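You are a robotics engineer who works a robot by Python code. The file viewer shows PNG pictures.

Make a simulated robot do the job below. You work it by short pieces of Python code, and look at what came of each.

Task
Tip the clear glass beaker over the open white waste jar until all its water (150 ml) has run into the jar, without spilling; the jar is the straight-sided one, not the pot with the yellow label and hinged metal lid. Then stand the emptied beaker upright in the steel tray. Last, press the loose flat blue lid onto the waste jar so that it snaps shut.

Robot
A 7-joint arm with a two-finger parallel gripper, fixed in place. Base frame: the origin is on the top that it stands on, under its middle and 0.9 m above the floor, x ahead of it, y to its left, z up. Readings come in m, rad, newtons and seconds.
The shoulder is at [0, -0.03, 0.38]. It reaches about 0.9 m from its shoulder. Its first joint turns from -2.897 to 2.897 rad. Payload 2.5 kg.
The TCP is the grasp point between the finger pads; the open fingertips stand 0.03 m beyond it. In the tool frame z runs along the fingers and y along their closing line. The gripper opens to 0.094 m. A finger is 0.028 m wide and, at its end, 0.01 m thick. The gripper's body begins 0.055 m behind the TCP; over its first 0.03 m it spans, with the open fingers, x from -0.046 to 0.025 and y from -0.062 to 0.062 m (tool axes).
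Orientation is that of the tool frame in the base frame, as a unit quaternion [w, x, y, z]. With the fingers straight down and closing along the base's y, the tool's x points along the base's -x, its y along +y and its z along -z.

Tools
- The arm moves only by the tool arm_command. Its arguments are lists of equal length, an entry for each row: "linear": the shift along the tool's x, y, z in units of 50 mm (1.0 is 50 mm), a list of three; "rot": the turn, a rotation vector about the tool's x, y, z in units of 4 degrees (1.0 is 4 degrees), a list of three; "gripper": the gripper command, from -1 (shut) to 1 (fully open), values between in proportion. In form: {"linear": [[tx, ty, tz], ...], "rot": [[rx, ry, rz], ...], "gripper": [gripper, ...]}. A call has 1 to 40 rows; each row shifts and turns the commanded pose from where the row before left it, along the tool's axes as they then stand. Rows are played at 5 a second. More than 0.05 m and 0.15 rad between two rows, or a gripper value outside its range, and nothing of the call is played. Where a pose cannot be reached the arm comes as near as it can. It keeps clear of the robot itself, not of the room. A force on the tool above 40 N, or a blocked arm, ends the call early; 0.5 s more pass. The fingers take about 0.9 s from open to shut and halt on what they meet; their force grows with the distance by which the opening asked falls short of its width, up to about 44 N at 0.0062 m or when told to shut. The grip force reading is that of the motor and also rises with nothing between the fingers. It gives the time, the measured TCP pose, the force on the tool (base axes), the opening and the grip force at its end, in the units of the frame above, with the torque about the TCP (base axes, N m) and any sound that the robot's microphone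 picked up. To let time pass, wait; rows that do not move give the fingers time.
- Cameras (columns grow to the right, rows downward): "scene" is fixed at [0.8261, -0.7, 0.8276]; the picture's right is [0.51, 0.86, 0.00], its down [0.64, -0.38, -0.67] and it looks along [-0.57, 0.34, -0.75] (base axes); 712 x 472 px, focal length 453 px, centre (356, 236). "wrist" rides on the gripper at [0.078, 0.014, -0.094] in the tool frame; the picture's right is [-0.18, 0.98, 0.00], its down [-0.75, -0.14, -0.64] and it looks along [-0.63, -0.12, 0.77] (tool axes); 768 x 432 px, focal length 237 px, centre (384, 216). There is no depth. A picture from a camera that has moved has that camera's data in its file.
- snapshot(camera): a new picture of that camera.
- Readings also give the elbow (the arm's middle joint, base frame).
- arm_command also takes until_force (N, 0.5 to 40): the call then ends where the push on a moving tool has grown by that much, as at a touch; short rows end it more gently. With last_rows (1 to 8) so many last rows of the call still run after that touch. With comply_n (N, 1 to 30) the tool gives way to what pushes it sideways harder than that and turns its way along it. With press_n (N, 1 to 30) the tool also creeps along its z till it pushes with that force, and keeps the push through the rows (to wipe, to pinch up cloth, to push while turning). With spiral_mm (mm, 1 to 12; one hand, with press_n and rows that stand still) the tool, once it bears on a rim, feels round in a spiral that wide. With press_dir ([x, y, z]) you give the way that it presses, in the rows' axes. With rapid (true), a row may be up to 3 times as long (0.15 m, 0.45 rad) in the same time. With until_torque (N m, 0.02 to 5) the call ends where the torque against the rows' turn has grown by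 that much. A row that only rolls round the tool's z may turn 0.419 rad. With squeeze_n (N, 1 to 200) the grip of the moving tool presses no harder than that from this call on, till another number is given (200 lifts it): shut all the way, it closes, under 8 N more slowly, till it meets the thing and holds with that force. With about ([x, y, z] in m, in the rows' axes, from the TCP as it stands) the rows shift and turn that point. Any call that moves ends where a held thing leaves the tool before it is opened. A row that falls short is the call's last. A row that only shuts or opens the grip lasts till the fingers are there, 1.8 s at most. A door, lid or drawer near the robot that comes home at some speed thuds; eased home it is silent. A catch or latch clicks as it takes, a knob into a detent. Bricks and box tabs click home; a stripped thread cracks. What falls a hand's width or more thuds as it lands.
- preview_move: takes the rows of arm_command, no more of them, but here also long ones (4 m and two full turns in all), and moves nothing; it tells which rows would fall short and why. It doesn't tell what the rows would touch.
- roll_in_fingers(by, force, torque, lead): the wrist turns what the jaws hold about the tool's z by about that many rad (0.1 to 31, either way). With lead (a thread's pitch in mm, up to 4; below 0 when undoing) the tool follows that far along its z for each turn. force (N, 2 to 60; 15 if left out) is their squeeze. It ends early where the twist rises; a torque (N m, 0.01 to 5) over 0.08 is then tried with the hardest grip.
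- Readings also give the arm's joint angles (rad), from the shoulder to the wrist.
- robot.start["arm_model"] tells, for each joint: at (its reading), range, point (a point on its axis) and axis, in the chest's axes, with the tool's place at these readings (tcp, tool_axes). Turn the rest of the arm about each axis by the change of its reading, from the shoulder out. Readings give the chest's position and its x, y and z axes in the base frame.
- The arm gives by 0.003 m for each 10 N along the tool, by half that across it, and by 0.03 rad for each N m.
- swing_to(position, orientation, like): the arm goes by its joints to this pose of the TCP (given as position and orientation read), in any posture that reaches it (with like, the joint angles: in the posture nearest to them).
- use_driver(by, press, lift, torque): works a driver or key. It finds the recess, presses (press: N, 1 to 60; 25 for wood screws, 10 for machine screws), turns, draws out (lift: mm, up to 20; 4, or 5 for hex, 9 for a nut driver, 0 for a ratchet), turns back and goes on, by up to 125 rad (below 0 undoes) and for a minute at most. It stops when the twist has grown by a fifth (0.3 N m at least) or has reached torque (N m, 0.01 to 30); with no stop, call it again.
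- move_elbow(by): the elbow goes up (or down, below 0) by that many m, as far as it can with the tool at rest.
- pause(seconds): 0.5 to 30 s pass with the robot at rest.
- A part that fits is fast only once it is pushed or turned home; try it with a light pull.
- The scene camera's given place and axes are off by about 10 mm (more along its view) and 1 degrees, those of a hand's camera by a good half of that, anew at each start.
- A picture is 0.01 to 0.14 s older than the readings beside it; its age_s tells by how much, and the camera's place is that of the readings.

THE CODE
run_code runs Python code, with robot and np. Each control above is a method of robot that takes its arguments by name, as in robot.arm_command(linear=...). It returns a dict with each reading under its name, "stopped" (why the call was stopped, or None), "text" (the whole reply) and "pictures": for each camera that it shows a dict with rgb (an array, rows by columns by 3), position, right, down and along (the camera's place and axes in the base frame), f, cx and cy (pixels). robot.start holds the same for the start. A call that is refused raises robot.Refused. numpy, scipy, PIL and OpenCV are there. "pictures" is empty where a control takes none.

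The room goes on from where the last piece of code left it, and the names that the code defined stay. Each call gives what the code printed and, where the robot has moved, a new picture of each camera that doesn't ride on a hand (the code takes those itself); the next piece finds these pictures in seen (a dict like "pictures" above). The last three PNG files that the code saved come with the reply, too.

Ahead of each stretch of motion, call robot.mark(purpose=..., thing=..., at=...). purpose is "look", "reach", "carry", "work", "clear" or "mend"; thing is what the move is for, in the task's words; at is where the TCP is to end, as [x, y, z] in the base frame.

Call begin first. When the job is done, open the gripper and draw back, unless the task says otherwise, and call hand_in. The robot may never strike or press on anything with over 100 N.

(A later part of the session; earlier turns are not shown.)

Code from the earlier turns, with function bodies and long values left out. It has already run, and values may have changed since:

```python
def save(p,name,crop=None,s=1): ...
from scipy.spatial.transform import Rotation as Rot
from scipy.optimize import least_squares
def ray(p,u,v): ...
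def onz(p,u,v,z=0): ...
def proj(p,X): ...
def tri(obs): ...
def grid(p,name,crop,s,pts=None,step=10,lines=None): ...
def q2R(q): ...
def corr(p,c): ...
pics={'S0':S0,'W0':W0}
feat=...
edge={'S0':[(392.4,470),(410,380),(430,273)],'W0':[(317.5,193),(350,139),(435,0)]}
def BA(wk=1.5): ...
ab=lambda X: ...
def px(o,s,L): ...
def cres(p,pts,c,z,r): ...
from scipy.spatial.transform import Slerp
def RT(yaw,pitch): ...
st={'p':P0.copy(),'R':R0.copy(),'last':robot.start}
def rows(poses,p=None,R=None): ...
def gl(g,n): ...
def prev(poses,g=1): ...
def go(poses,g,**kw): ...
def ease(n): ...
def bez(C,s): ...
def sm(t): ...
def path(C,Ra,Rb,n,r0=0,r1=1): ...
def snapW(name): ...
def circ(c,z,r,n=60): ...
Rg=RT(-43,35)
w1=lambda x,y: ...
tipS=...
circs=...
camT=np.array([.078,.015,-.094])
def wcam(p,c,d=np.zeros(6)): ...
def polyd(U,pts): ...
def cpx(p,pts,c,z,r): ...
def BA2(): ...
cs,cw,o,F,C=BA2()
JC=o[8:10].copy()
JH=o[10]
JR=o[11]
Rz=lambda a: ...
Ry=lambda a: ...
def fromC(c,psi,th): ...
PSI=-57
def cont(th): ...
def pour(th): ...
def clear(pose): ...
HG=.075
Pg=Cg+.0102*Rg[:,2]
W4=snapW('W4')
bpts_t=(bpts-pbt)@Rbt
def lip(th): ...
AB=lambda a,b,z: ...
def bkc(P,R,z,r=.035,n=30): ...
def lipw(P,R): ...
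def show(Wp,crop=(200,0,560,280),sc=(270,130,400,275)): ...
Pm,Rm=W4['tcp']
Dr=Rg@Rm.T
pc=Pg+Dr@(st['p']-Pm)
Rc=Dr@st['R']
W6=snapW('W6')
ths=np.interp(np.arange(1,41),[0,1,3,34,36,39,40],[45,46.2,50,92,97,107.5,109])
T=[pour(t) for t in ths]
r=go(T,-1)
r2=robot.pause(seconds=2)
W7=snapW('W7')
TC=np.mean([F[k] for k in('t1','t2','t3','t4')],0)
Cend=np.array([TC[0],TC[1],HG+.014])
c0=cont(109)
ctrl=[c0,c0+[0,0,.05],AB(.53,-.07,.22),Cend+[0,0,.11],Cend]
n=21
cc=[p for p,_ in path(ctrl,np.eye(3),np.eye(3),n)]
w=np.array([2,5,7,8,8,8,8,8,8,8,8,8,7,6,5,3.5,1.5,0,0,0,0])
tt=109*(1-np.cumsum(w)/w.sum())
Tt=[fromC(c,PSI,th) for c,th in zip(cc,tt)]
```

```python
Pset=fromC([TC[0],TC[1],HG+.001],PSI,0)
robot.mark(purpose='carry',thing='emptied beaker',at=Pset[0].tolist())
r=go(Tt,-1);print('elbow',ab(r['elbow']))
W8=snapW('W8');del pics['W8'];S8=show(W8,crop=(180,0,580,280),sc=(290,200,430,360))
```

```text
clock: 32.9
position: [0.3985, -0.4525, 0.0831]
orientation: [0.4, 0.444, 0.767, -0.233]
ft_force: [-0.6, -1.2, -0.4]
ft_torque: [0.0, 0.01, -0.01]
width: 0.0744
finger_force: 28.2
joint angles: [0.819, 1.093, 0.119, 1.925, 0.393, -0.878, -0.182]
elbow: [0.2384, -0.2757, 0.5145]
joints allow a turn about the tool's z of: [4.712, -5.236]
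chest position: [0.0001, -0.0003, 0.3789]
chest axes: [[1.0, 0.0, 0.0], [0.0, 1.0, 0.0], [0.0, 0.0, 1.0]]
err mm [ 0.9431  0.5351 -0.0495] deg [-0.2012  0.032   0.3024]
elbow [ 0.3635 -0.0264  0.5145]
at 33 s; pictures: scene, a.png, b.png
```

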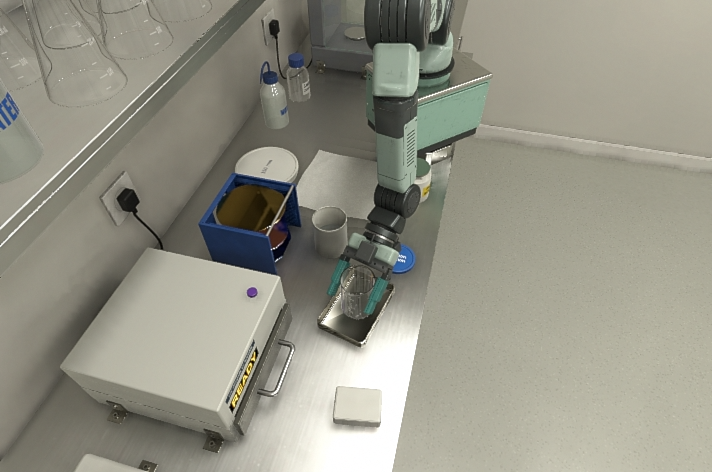

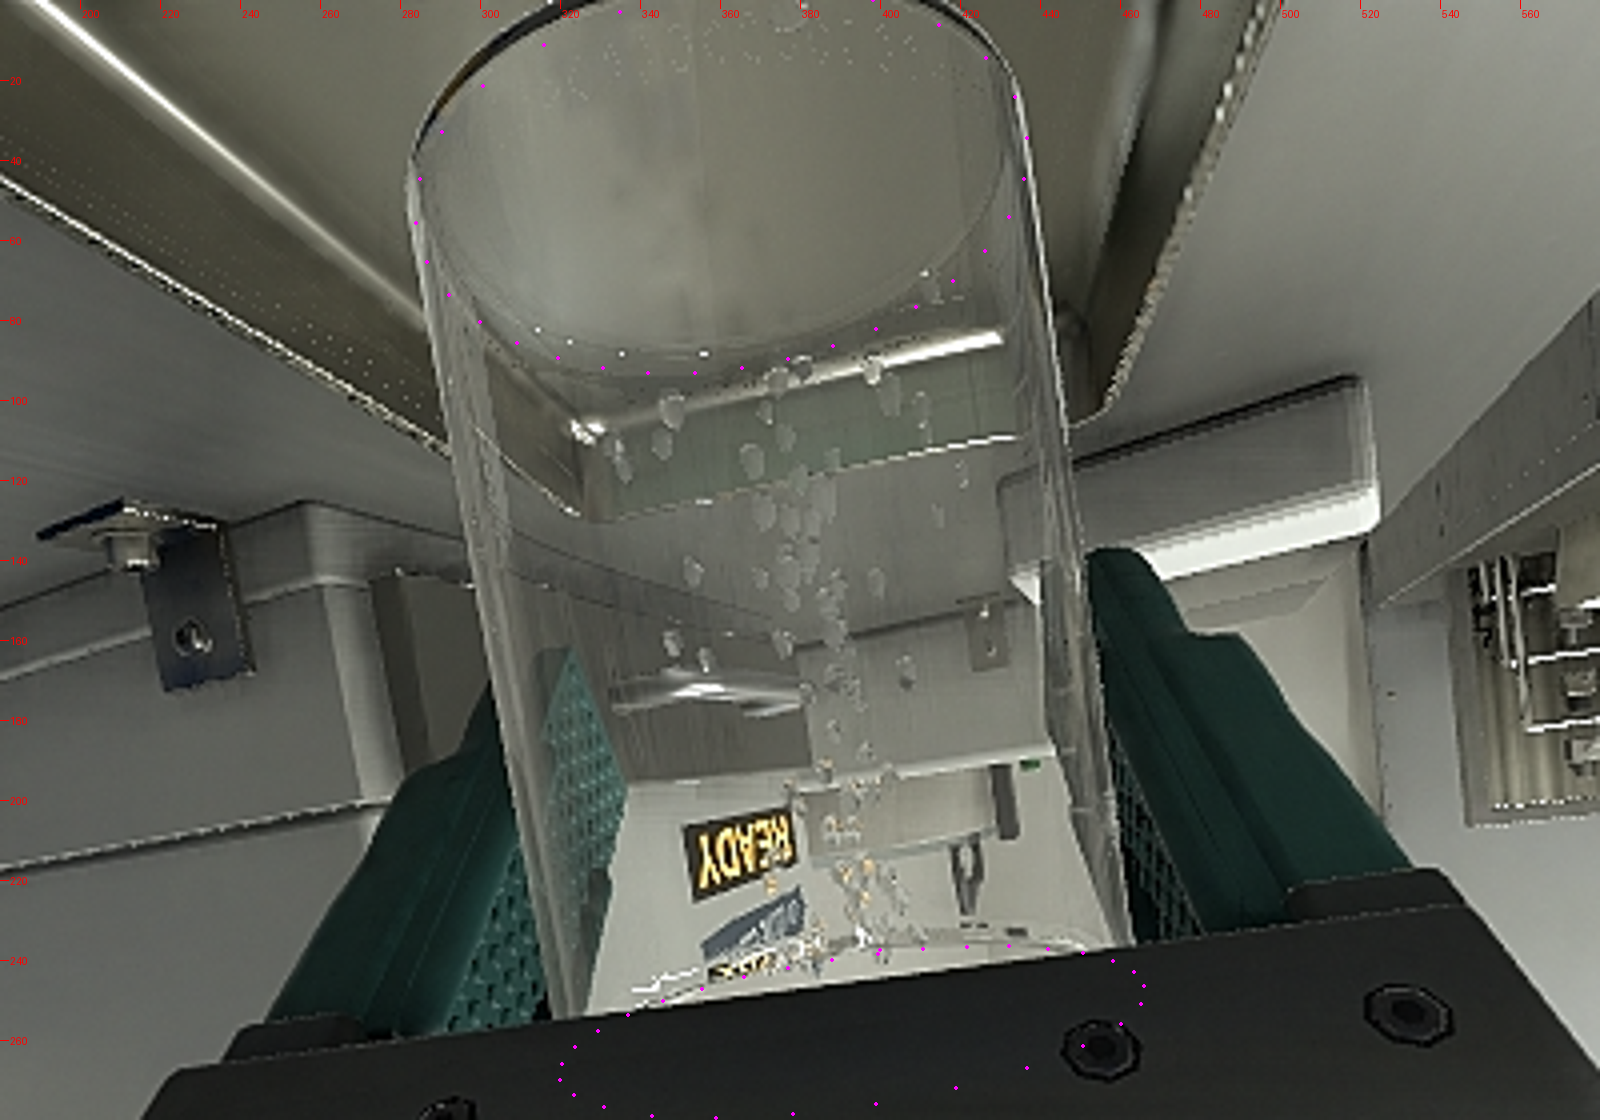

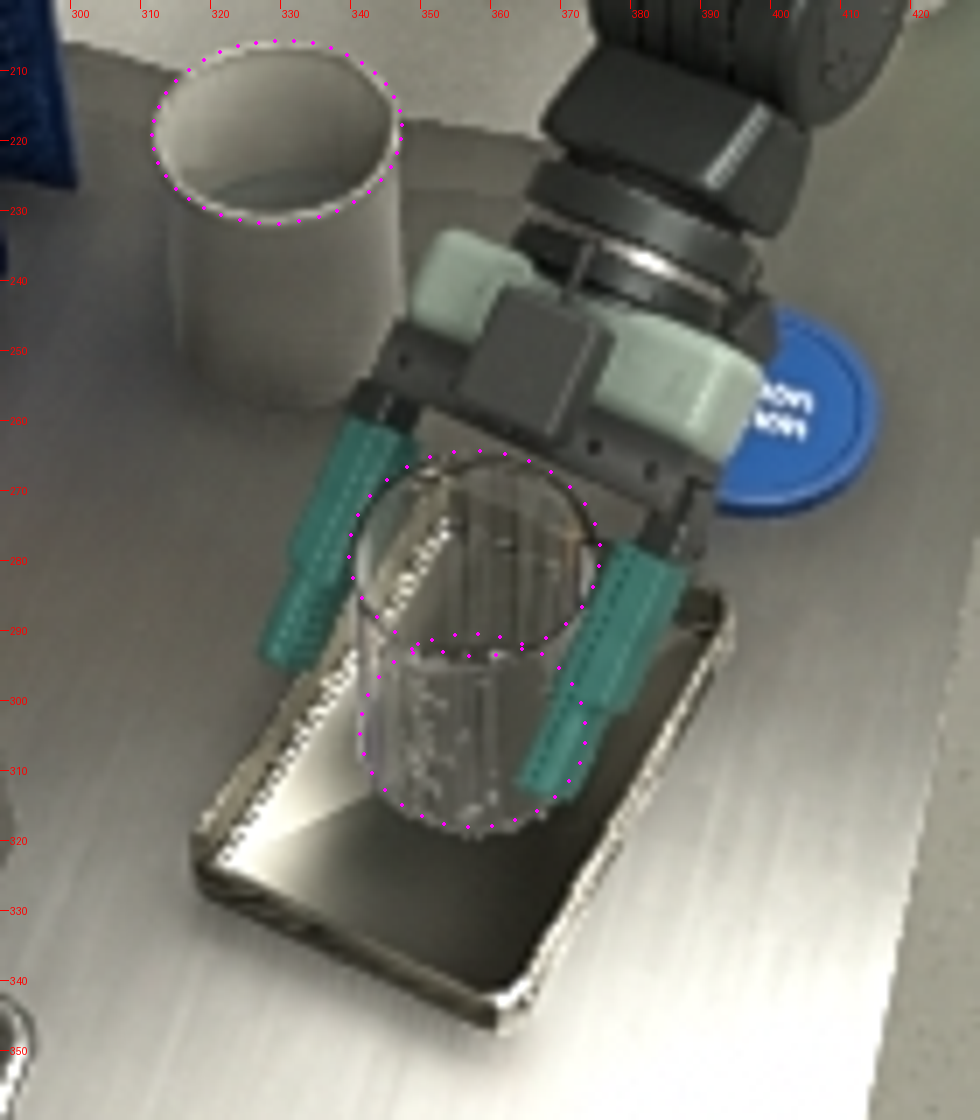

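```python
T=[(st['p']-[0,0,d],st['R']) for d in (.003,.006,.0085,.0105,.012,.0135,.015,.0165,.018)]
r=go(T,-1,until_force=3)
```

```text
clock: 34.5
position: [0.399, -0.4515, 0.073]
orientation: [0.4, 0.444, 0.767, -0.233]
ft_force: [1.0, 0.4, 0.5]
ft_torque: [0.04, -0.01, -0.01]
width: 0.0744
finger_force: 28.4
joint angles: [0.817, 1.117, 0.117, 1.913, 0.386, -0.887, -0.175]
elbow: [0.239, -0.278, 0.5058]
joints allow a turn about the tool's z of: [4.712, -5.236]
chest position: [0.0001, -0.0003, 0.3789]
chest axes: [[1.0, 0.0, 0.0], [0.0, 1.0, 0.0], [0.0, 0.0, 1.0]]
stopped in row 6: the force on the tool changed by as much as was asked; the commanded pose now lies on the row's line, as far along as the tool got
err mm [1.4431 1.5351 7.8505] deg [-0.2012  0.032   0.3024]
at 35 s; pictures: scene
```

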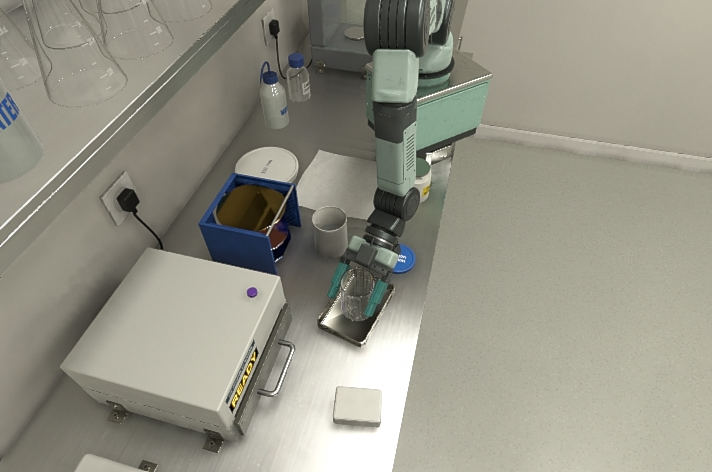

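```python
st['p']=np.array([*T[-1][0][:2],st['mp'][2]]);st['R']=T[-1][1]
LC=o[12:14].copy();YL=-50;RL=RT(YL,90)
Pa=np.array([*LC,.125]);p0=st['p'].copy();Ra=st['R'].copy()
n=15
pp=[p for p,_ in path([p0,p0-.09*Ra[:,2],p0-.16*Ra[:,2],Pa+[0,0,.04],Pa],Ra,Ra,n)]
w=np.array([0,0,0,0,0,2,5,7.5,8,8,8,7.5,6,3.5,1]);sl=Slerp([0,1],Rot.from_matrix([Ra,RL]))
T=[(p,sl(min(1,s)).as_matrix()) for p,s in zip(pp,np.cumsum(w)/w.sum())]
fo=np.array([[x,s*y,z] for x in np.linspace(-.014,.014,6) for s in(-1,1) for y in (.0445,.055) for z in np.linspace(-.055,.03,15)])
cl=[]
for p,R in T:
    X=p+fo@R.T;cl.append(np.hypot(np.maximum(np.linalg.norm(X[:,:2]-TC[:2],axis=1)-.036,0),np.maximum(X[:,2]-.099,0)).min())
print(np.array(cl));assert min(cl)>.007
robot.mark(purpose='clear',thing='emptied beaker',at=p0.tolist())
r=go([(p0,Ra)],1)
robot.mark(purpose='reach',thing='blue lid',at=[*LC,.032])
r=go(T,1)
W9=snapW('W9');Wc=wcam(W9,cw)
grid(W9,'a.png',(0,0,768,432),2,pts=proj(Wc,np.r_[circ(JC,JH,JR,40),circ(JC,0,JR,40),circ(LC,.007,.0424,40)]),step=20)
S9=robot.snapshot(camera='scene')['pictures']['scene'];grid(S9,'b.png',(290,170,440,360),6)
```

```text
[0.0085 0.0085 0.0085 0.0085 0.0084 0.0135 0.0263 0.0413 0.0577 0.0743 0.0892 0.0991 0.1035 0.1052 0.1057]
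clock: 35.1
position: [0.399, -0.4515, 0.073]
orientation: [0.4, 0.444, 0.767, -0.233]
ft_force: [-0.5, 0.8, -0.2]
mean force: [-0.12, 0.12, 0.27]
ft_torque: [0.01, 0.02, -0.05]
width: 0.0942
finger_force: 0.0
joint angles: [0.817, 1.117, 0.117, 1.913, 0.384, -0.887, -0.175]
elbow: [0.239, -0.278, 0.5058]
joints allow a turn about the tool's z of: [4.712, -5.236]
chest position: [0.0001, -0.0003, 0.3789]
chest axes: [[1.0, 0.0, 0.0], [0.0, 1.0, 0.0], [0.0, 0.0, 1.0]]
err mm [1.4431 1.5351 0.    ] deg [-0.2012  0.032   0.3024]
clock: 38.4
position: [0.3273, -0.2985, 0.1256]
orientation: [0.0, 0.421, 0.907, -0.002]
ft_force: [-0.9, 0.4, -0.9]
ft_torque: [0.0, 0.01, -0.01]
width: 0.0942
finger_force: 0.1
joint angles: [0.377, 0.791, -0.384, 2.046, 0.689, 0.428, -0.429]
elbow: [0.2613, -0.1495, 0.6144]
joints allow a turn about the tool's z of: [3.84, -4.189]
chest position: [0.0001, -0.0003, 0.3789]
chest axes: [[1.0, 0.0, 0.0], [0.0, 1.0, 0.0], [0.0, 0.0, 1.0]]
err mm [1.1454 0.5365 0.6   ] deg [-0.2077  0.0969  0.2016]
at 38 s; pictures: scene, a.png, b.png
```

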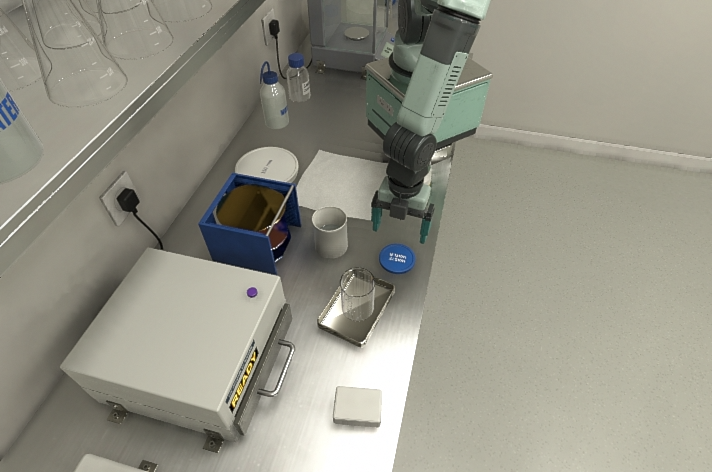

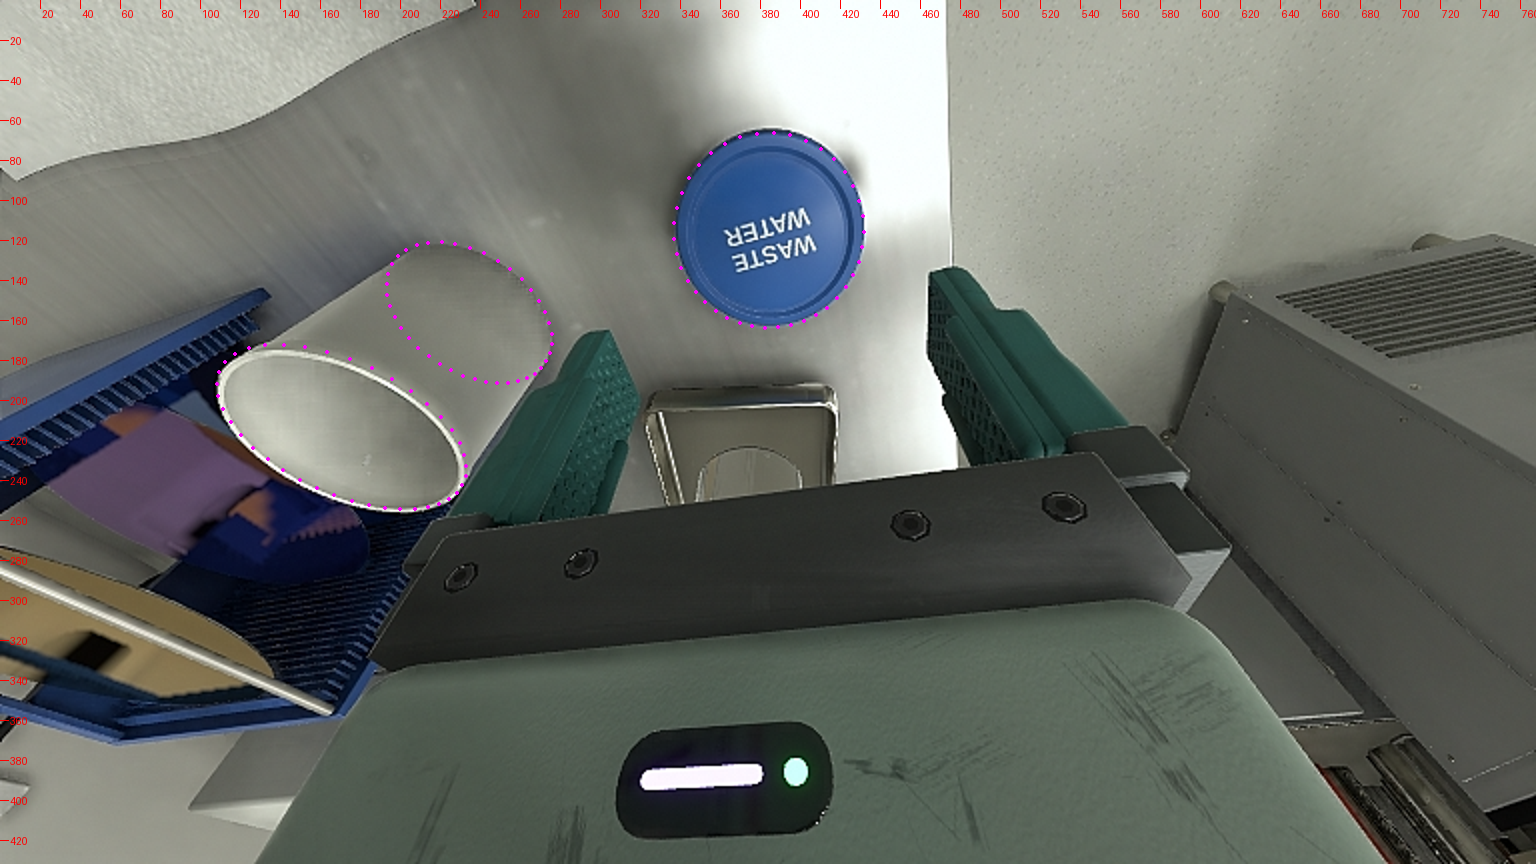

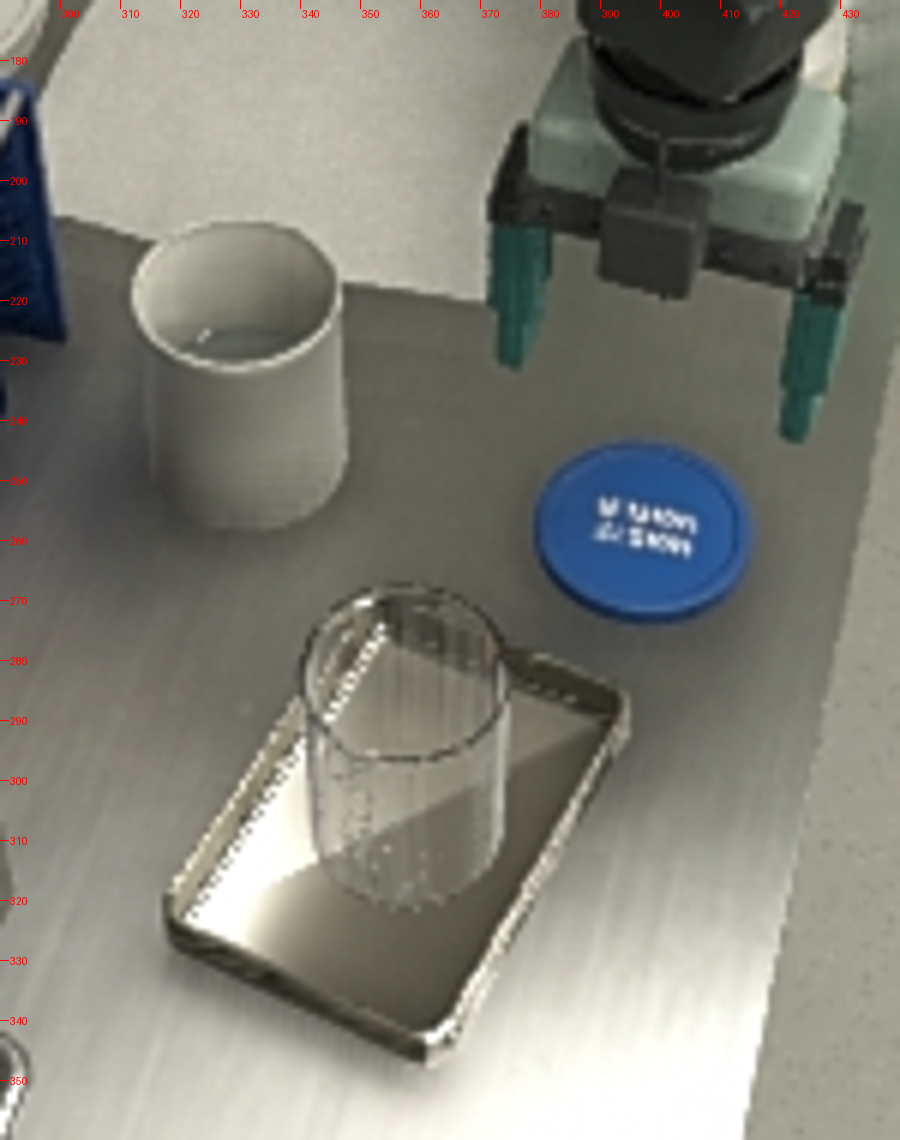

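```python
grid(W9,'a.png',(100,110,290,265),7)
grid(W9,'b.png',(325,55,445,175),9)
Wc=wcam(W6,cw)
grid(W6,'c.png',(505,0,685,130),7,pts=proj(Wc,np.r_[circ(LC,.007,.042,40),circ(LC,.0,.042,40)]))
```

```text
at 38 s; pictures: a.png, b.png, c.png
```

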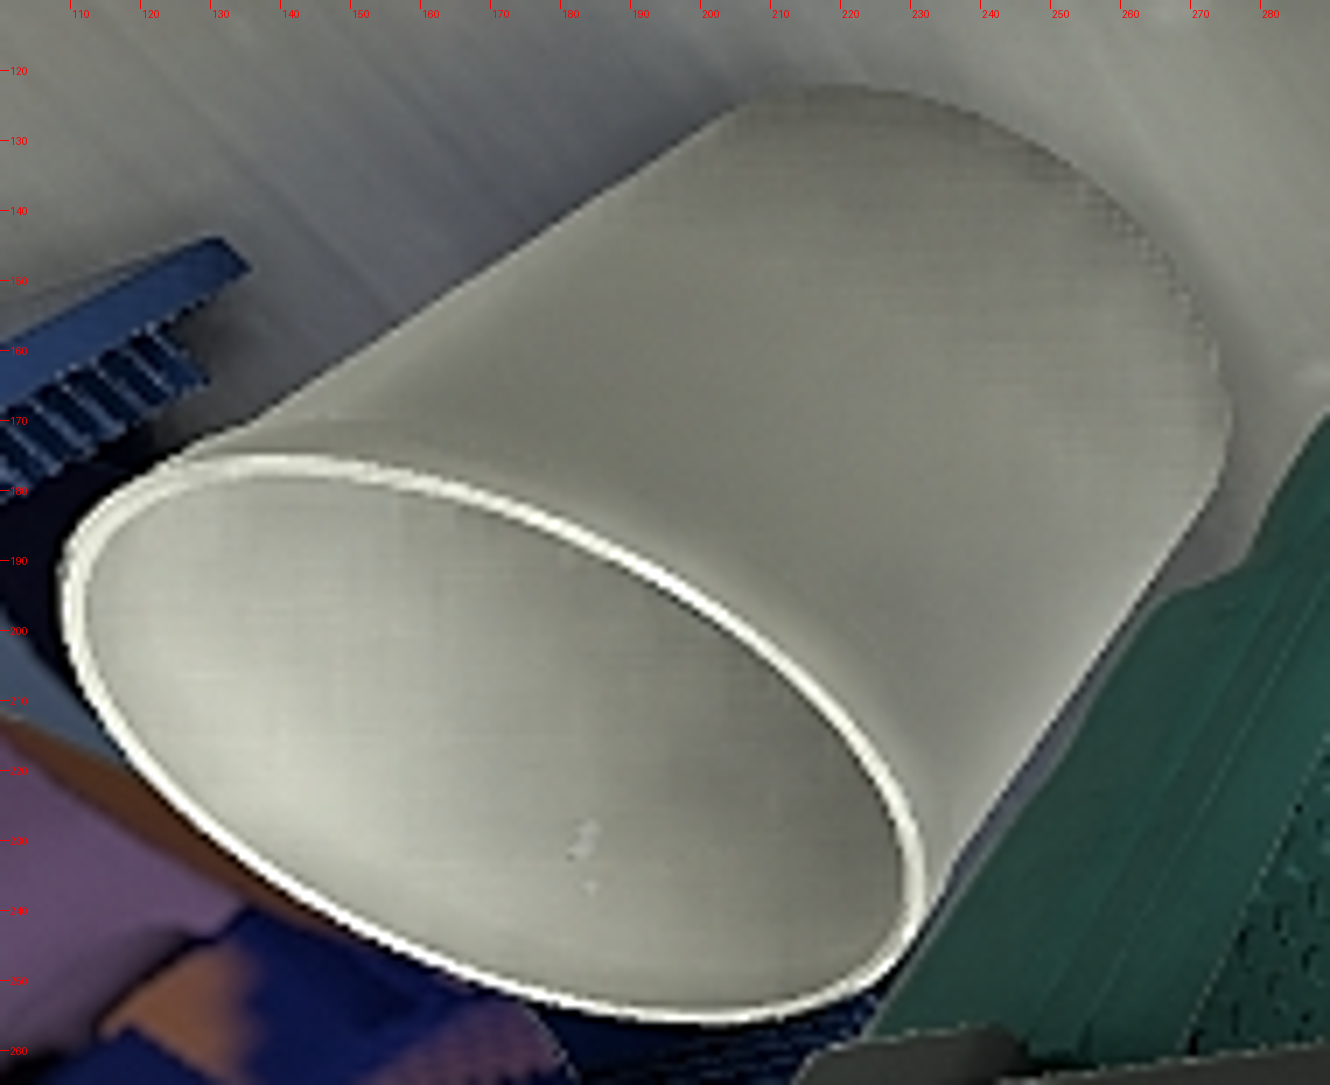

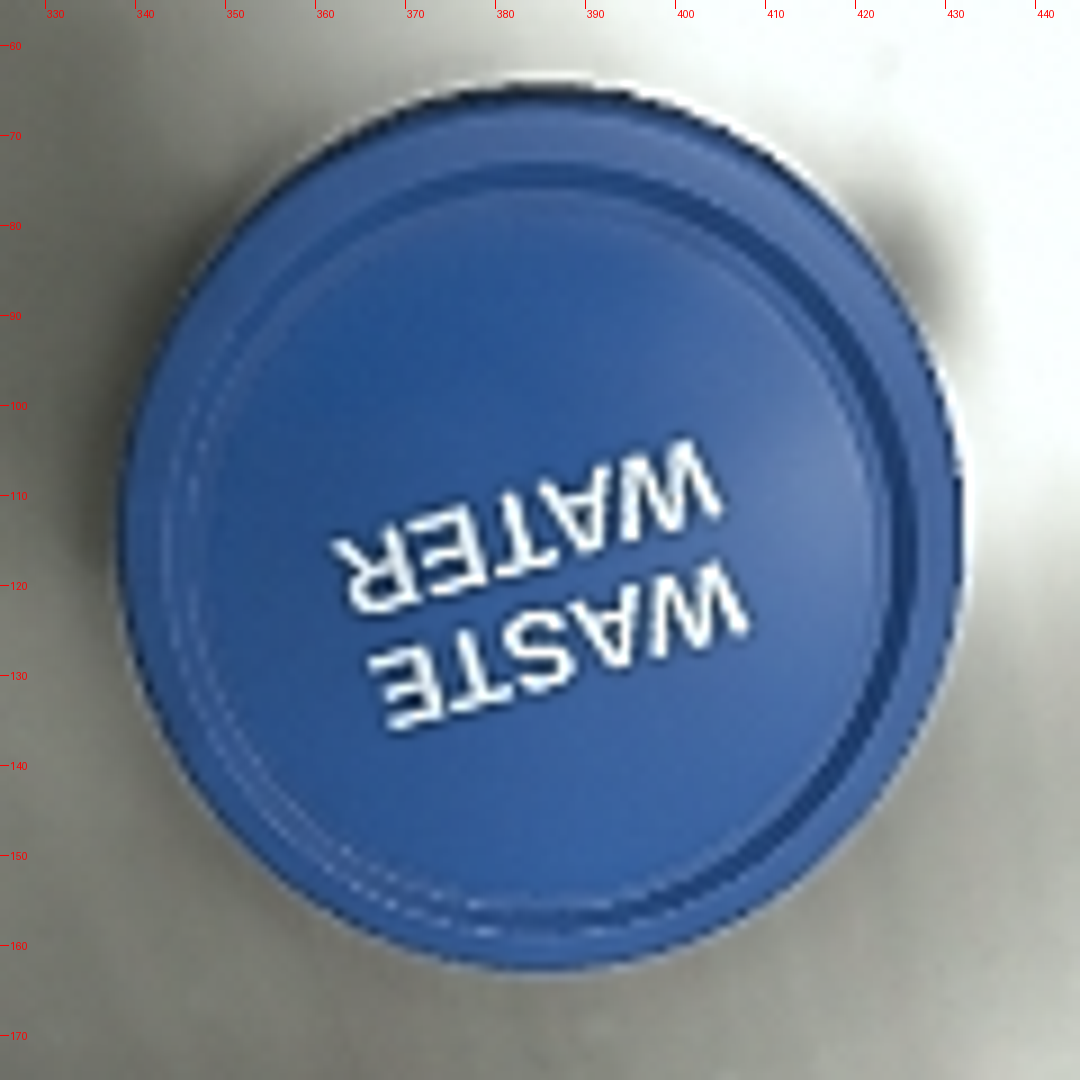

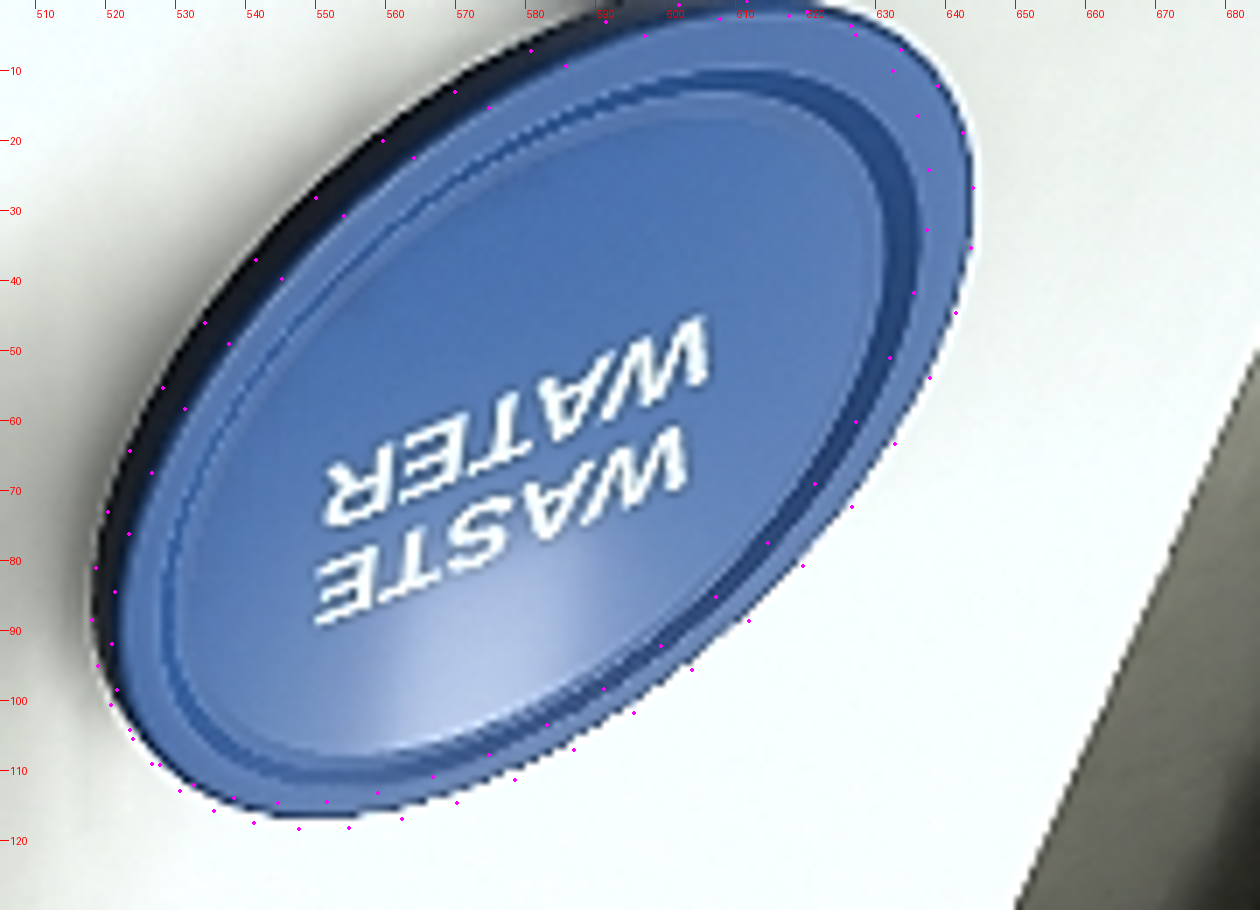

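```python
pics['W6']=W6
circs['jar_top']['W9']=px((100,110),7,[(62,590),(85,515),(170,467),(290,454),(440,477),(600,532),(760,628),(880,755),(925,880),(890,972),(790,1015),(680,1024),(520,996),(360,933),(220,842),(110,728)])
circs['jar_bot']['W9']=px((100,110),7,[(830,86),(930,97),(1040,150),(1140,235),(1205,330),(1230,420)])
circs['lid']['W9']=px((325,55),9,[(118,540),(150,720),(260,870),(400,950),(545,973),(720,932),(860,820),(945,660),(964,520),(925,360),(150,360)])
circs['lid']['W6']=px((505,0),7,[(860,12),(935,75),(975,190),(945,340),(860,490),(740,617),(600,727),(450,797),(310,818),(200,785)])
feat['txtW']={'W9':px((325,55),9,[(744,632)])[0],'W6':px((505,0),7,[(684,485)])[0],'W0':px((320,0),12,[(562,412)])[0]}
feat['txtE']={'W9':px((325,55),9,[(390,728)])[0],'W6':px((505,0),7,[(316,622)])[0],'W0':px((320,0),12,[(306,205)])[0]}
edge['W9']=[(473.2,10),(476,120)];edge['W6']=px((505,0),7,[(1015,908),(1258,352)])
tipS+=[('W9',[-.014,-.052,.03],(290+510/6,170+368/6)),('W9',[-.014,.052,.03],(290+795/6,170+441/6))]
cs,cw,o,F,C=BA2();S=C['S0'];print(F['txtW'],F['txtE'])
lb9=px((325,55),9,[(540,81),(400,110),(680,112),(290,185),(800,190)]);lb6=px((505,0),7,[(92,580),(120,455),(200,315),(310,190),(440,82),(560,15)])
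s=least_squares(lambda x:np.r_[cpx(C['W9'],lb9,x[:2],0,x[3]),cpx(C['W6'],lb6,x[:2],0,x[3]),cpx(C['W9'],circs['lid']['W9'],x[:2],x[2],x[3]),cpx(C['W6'],circs['lid']['W6'],x[:2],x[2],x[3])],o[12:16],x_scale=.01);print('lid',s.x,s.fun.std());LF=s.x
Wc=wcam(W9,cw)
s=least_squares(lambda x:np.r_[cpx(Wc,lb9,x[:2],0,x[2]),cpx(Wc,circs['lid']['W9'],x[:2],LF[2],x[2])],[*o[12:14],.042],x_scale=.01);print('lid W9 only',s.x)
s=least_squares(lambda x:np.r_[cpx(Wc,circs['jar_bot']['W9'],x[:2],0.001,x[3]),cpx(Wc,circs['jar_top']['W9'],x[:2],x[2],x[3])],o[8:12],x_scale=.01);print('jar W9 only',s.x)
```

```text
cost 25.520677484277854 328 
 [ 0.0001  0.0045 -0.014  -0.0176 -0.0069 -0.0084] [-0.0011  0.0079 -0.0007 -0.0052 -0.0021  0.0031] 44.91700120457656 0.1009422463696239 
beaker [ 0.5361 -0.644   0.0944  0.0347  0.0465  0.0323] 
jar [ 0.213  -0.4117  0.0948  0.0394] 
lid [ 0.3264 -0.2983  0.0067  0.0421] 
 [[-0.0001 -0.0002  0.0001 -0.0007 -0.0002 -0.0009]
 [-0.0001  0.0007  0.0001 -0.0008  0.     -0.0008]
 [ 0.0001 -0.0001 -0.0003  0.001  -0.0002  0.0002]
 [-0.     -0.0002  0.0004 -0.     -0.0008 -0.0002]]
[ 0.3461 -0.2913  0.0073] [ 0.3198 -0.3181  0.0061]
lid [ 0.3261 -0.2982  0.0071  0.042 ] 0.5078986015670455
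lid W9 only [ 0.3263 -0.2983  0.0421]
jar W9 only [ 0.2129 -0.4115  0.0954  0.0394]
at 38 s; pictures: none, as the robot has not moved
```

```python
LC=np.array([.3263,-.2983]);JC=np.array([.213,-.4116]);JH=.095;JR=.0394
st['p']=st['p']+[.0011,.0006,.0003];st['R']=Rot.from_rotvec(np.radians([-.15,.08,.2])).as_matrix()@st['R']
PL=np.array([*LC,.0312])
robot.mark(purpose='reach',thing='blue lid',at=PL.tolist())
r=go(path([st['p'],PL+[0,0,.011]],st['R'],RL,6),1)
W10=snapW('W10');del pics['W10'];Wc=wcam(W10,cw)
grid(W10,'a.png',(270,70,500,260),6,pts=proj(Wc,np.r_[circ(LC,0,.042,40),circ(LC,.007,.042,40)]),step=20)
```

```text
clock: 40.0
position: [0.3272, -0.2979, 0.0428]
orientation: [0.0, 0.423, 0.906, 0.0]
ft_force: [0.2, 0.5, 0.2]
ft_torque: [-0.02, 0.0, -0.01]
width: 0.0942
finger_force: 0.0
joint angles: [0.508, 0.981, -0.22, 1.977, 0.768, 0.267, -0.508]
elbow: [0.2779, -0.1938, 0.5541]
joints allow a turn about the tool's z of: [3.84, -4.189]
chest position: [0.0001, -0.0003, 0.3789]
chest axes: [[1.0, 0.0, 0.0], [0.0, 1.0, 0.0], [0.0, 0.0, 1.0]]
err mm [0.9 0.4 0.6] deg [ 0.      0.     -0.0546]
at 40 s; pictures: scene, a.png
```

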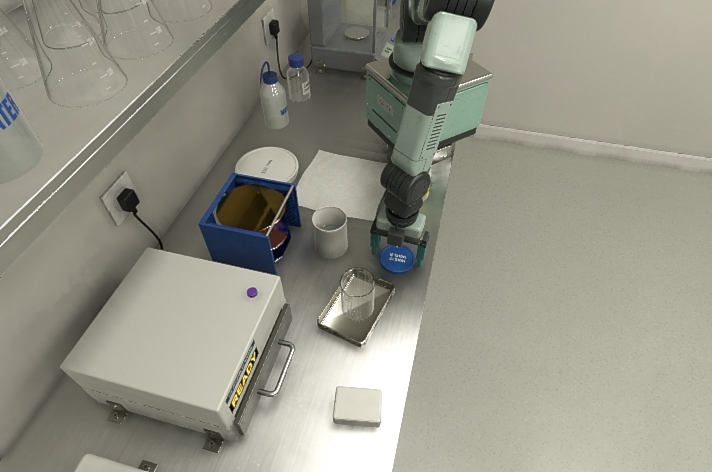

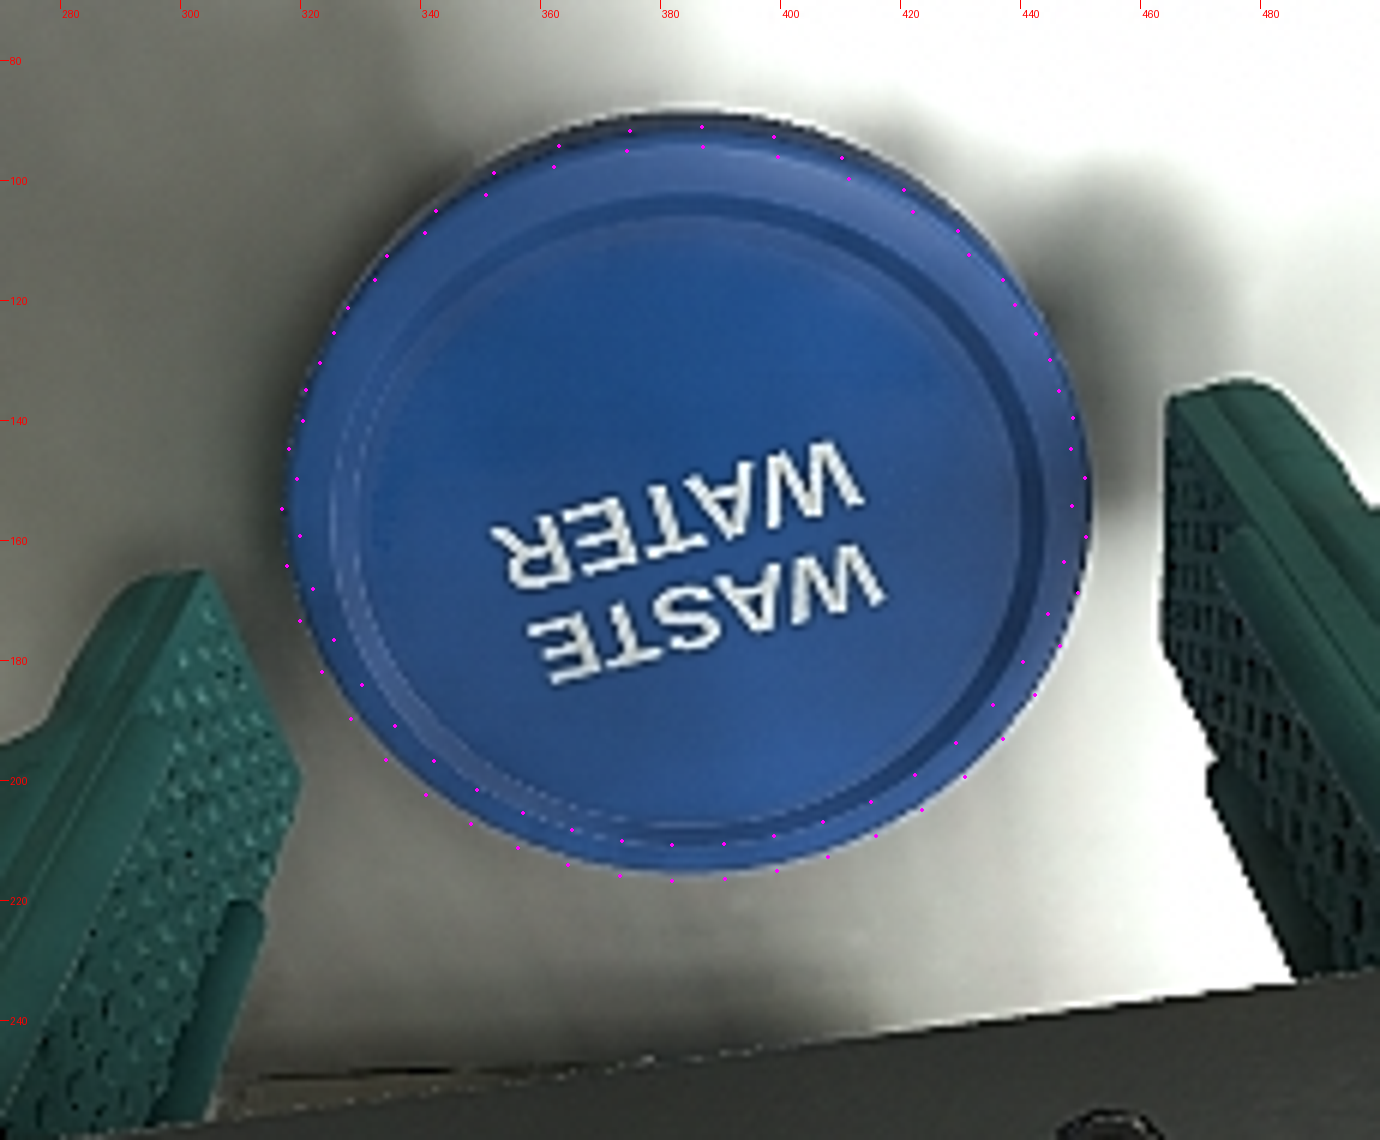

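```python
PL=np.array([*LC,.0305])+.001*RL[:,0]-.0003*RL[:,1]
r=go(path([st['p'],PL],RL,RL,4),1,until_force=4)
if not r['stopped']:
    r=go([(st['p'],st['R'])],-1,squeeze_n=35)
W11=snapW('W11');del pics['W11'];Wc=wcam(W11,cw)
grid(W11,'a.png',(270,70,500,260),6,pts=proj(Wc,np.r_[circ(st['mp'],0,.042,40),circ(st['mp'],.007,.042,40)]),step=20)
S11=robot.snapshot(camera='scene')['pictures']['scene'];grid(S11,'b.png',(355,215,445,290),12)
```

```text
clock: 41.3
position: [0.3244, -0.2982, 0.0317]
orientation: [0.0, 0.423, 0.906, 0.0]
ft_force: [0.7, 0.0, 0.5]
ft_torque: [0.04, -0.02, 0.01]
width: 0.0942
finger_force: 0.1
joint angles: [0.525, 1.005, -0.197, 1.969, 0.773, 0.241, -0.517]
elbow: [0.2816, -0.1978, 0.5431]
joints allow a turn about the tool's z of: [3.84, -4.363]
chest position: [0.0001, -0.0003, 0.3789]
chest axes: [[1.0, 0.0, 0.0], [0.0, 1.0, 0.0], [0.0, 0.0, 1.0]]
err mm [-1.0274 -0.4732  1.2   ] deg [ 0.      0.     -0.0546]
clock: 42.5
position: [0.3244, -0.298, 0.0315]
orientation: [0.0, 0.423, 0.906, 0.0]
ft_force: [-0.1, 0.3, 0.3]
mean force: [-0.21, -0.1, -0.15]
ft_torque: [0.02, 0.0, 0.02]
width: 0.085
finger_force: 31.3
joint angles: [0.525, 1.005, -0.195, 1.97, 0.773, 0.241, -0.518]
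elbow: [0.2816, -0.1978, 0.5431]
joints allow a turn about the tool's z of: [3.84, -4.363]
chest position: [0.0001, -0.0003, 0.3789]
chest axes: [[1.0, 0.0, 0.0], [0.0, 1.0, 0.0], [0.0, 0.0, 1.0]]
err mm [-1.0274 -0.2732  1.    ] deg [ 0.      0.     -0.0546]
at 43 s; pictures: scene, a.png, b.png
```

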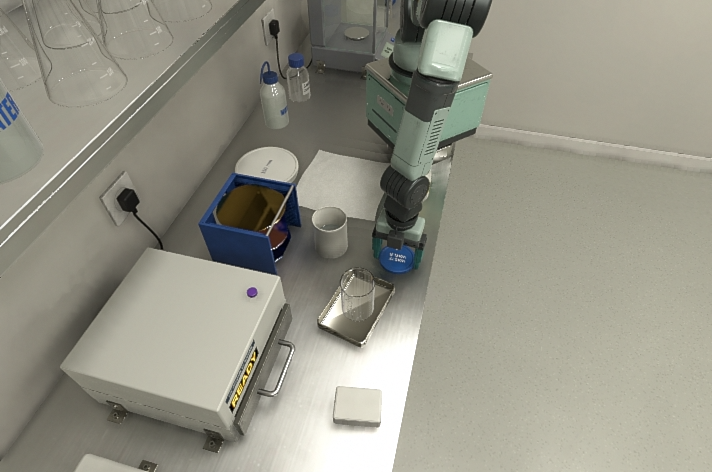

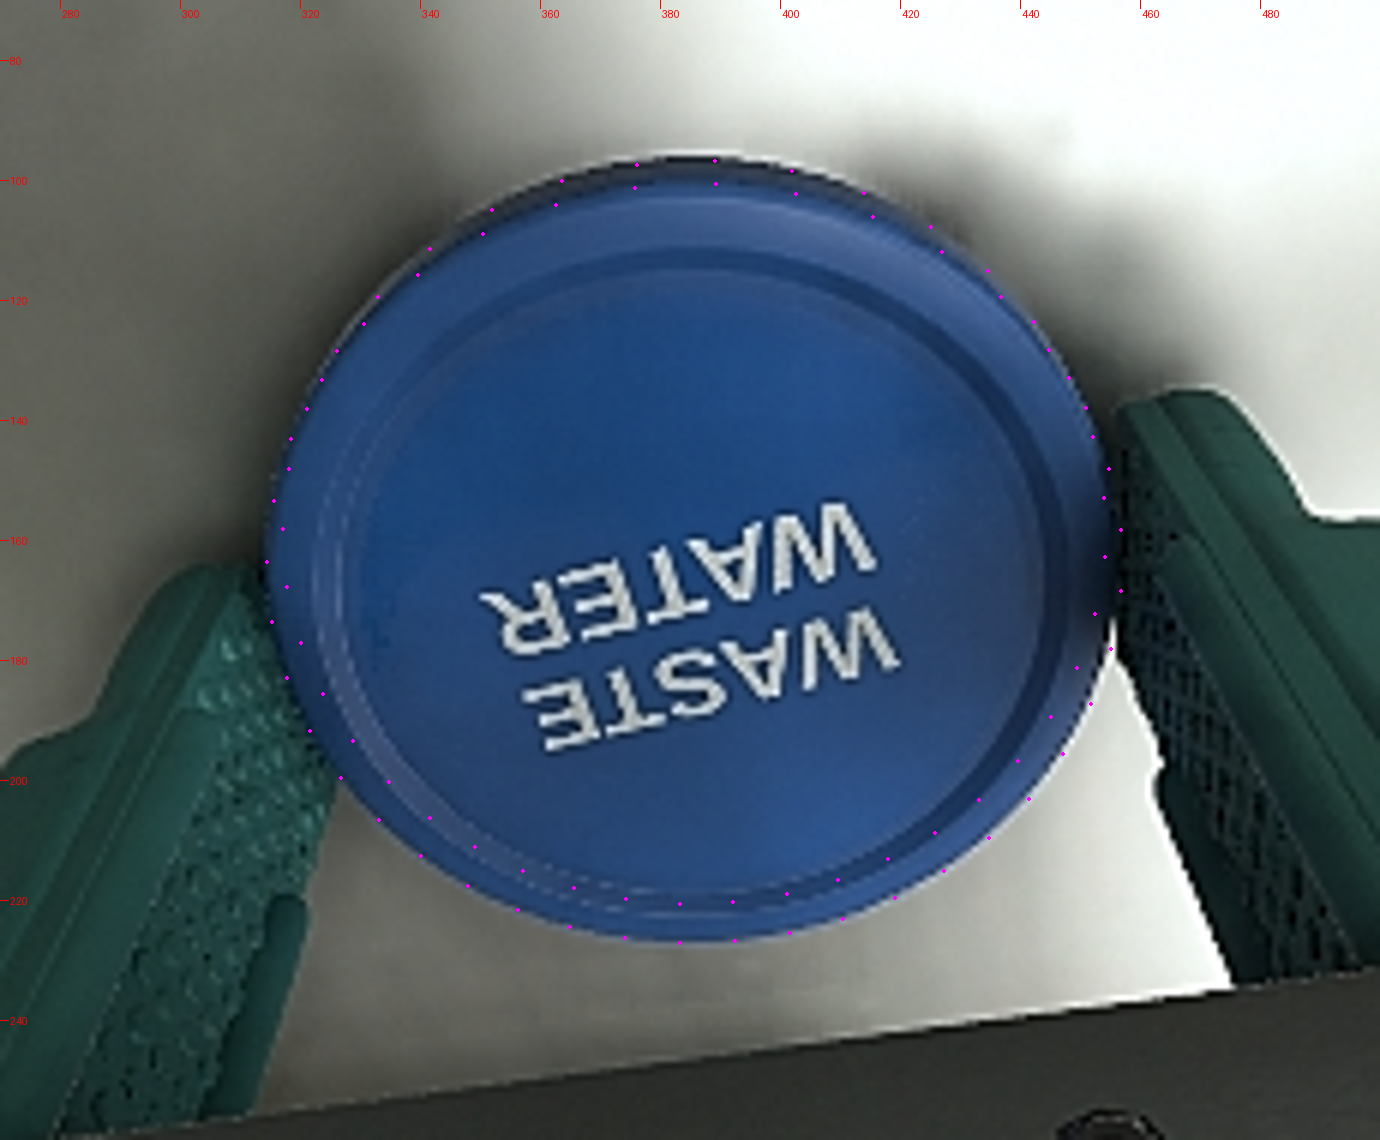

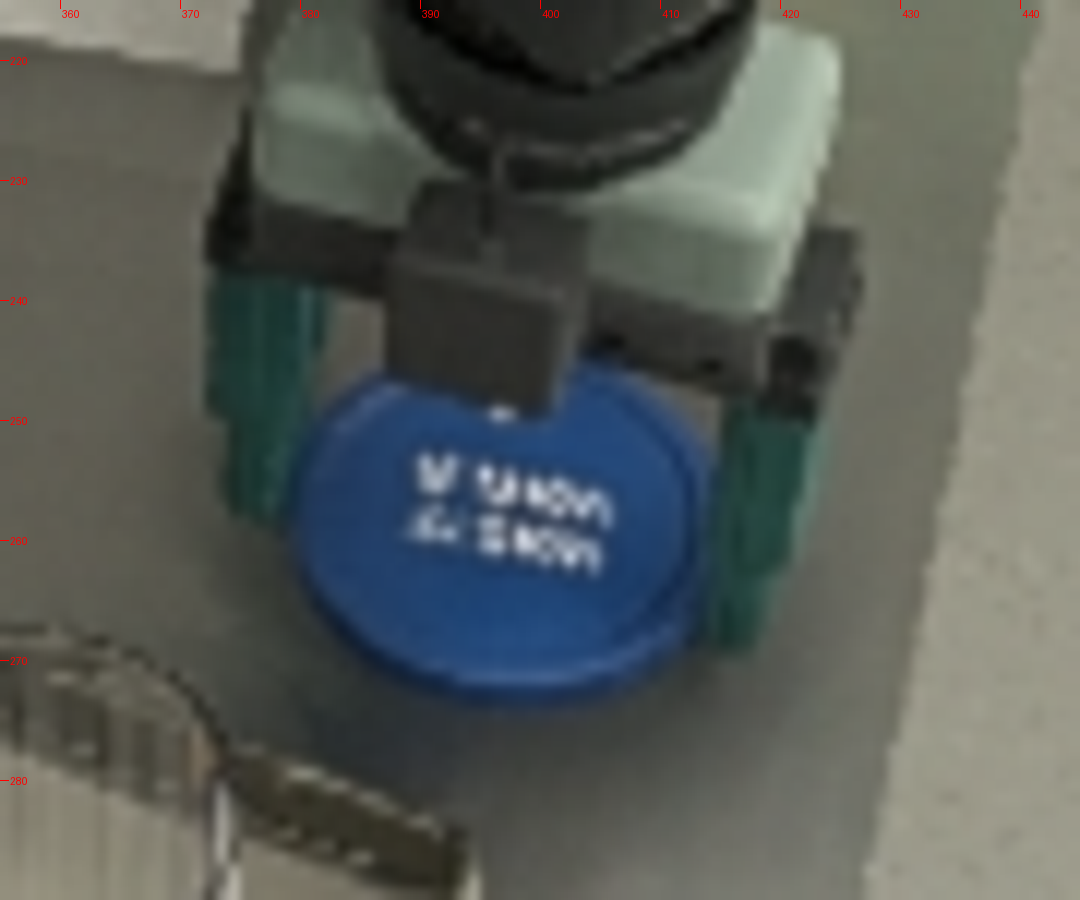

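```python
Ph=np.array([*JC,.150]);p0=st['p'].copy()
T=path([p0,p0+[0,0,.13],p0*.6+Ph*.4+[0,0,.12],Ph+[0,0,.035],Ph],RL,RL,14)
print([round(float(np.hypot(max(np.linalg.norm(p[:2]-JC)-JR-.058,0),max(p[2]-.0315-JH,0))),3) for p,_ in T])
robot.mark(purpose='carry',thing='blue lid',at=[*JC,.124])
r=go(T,-1);print('elbow',ab(r['elbow']))
W12=snapW('W12');del pics['W12']
def show2(Wp):
    Wc=wcam(Wp,cw);P,R=Wp['tcp']
    X=np.r_[P+circ([0,0],.0245,.042,40)@R.T,circ(JC,JH,JR,40),circ(JC,0.001,JR,40)]
    grid(Wp,'a.png',(290,50,480,240),6,pts=proj(Wc,X),step=20)
    Sp=robot.snapshot(camera='scene')['pictures']['scene'];grid(Sp,'b.png',(290,175,370,265),12,pts=proj(S,X[:80]));return Sp
S12=show2(W12)
```

```text
[0.063, 0.062, 0.061, 0.058, 0.052, 0.039, 0.034, 0.043, 0.051, 0.05, 0.045, 0.036, 0.027, 0.023]
clock: 45.6
position: [0.2138, -0.4112, 0.1502]
orientation: [0.0, 0.423, 0.906, 0.0]
ft_force: [-0.2, 0.0, -0.1]
ft_torque: [-0.01, 0.0, 0.03]
width: 0.085
finger_force: 31.1
joint angles: [0.733, 0.756, -0.417, 1.998, 0.607, 0.513, -0.717]
elbow: [0.1948, -0.2229, 0.6223]
joints allow a turn about the tool's z of: [4.189, -3.84]
chest position: [0.0001, -0.0003, 0.3789]
chest axes: [[1.0, 0.0, 0.0], [0.0, 1.0, 0.0], [0.0, 0.0, 1.0]]
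err mm [0.8 0.4 0.2] deg [ 0.      0.     -0.0546]
elbow [ 0.2954 -0.0199  0.6223]
at 46 s; pictures: scene, a.png, b.png
```

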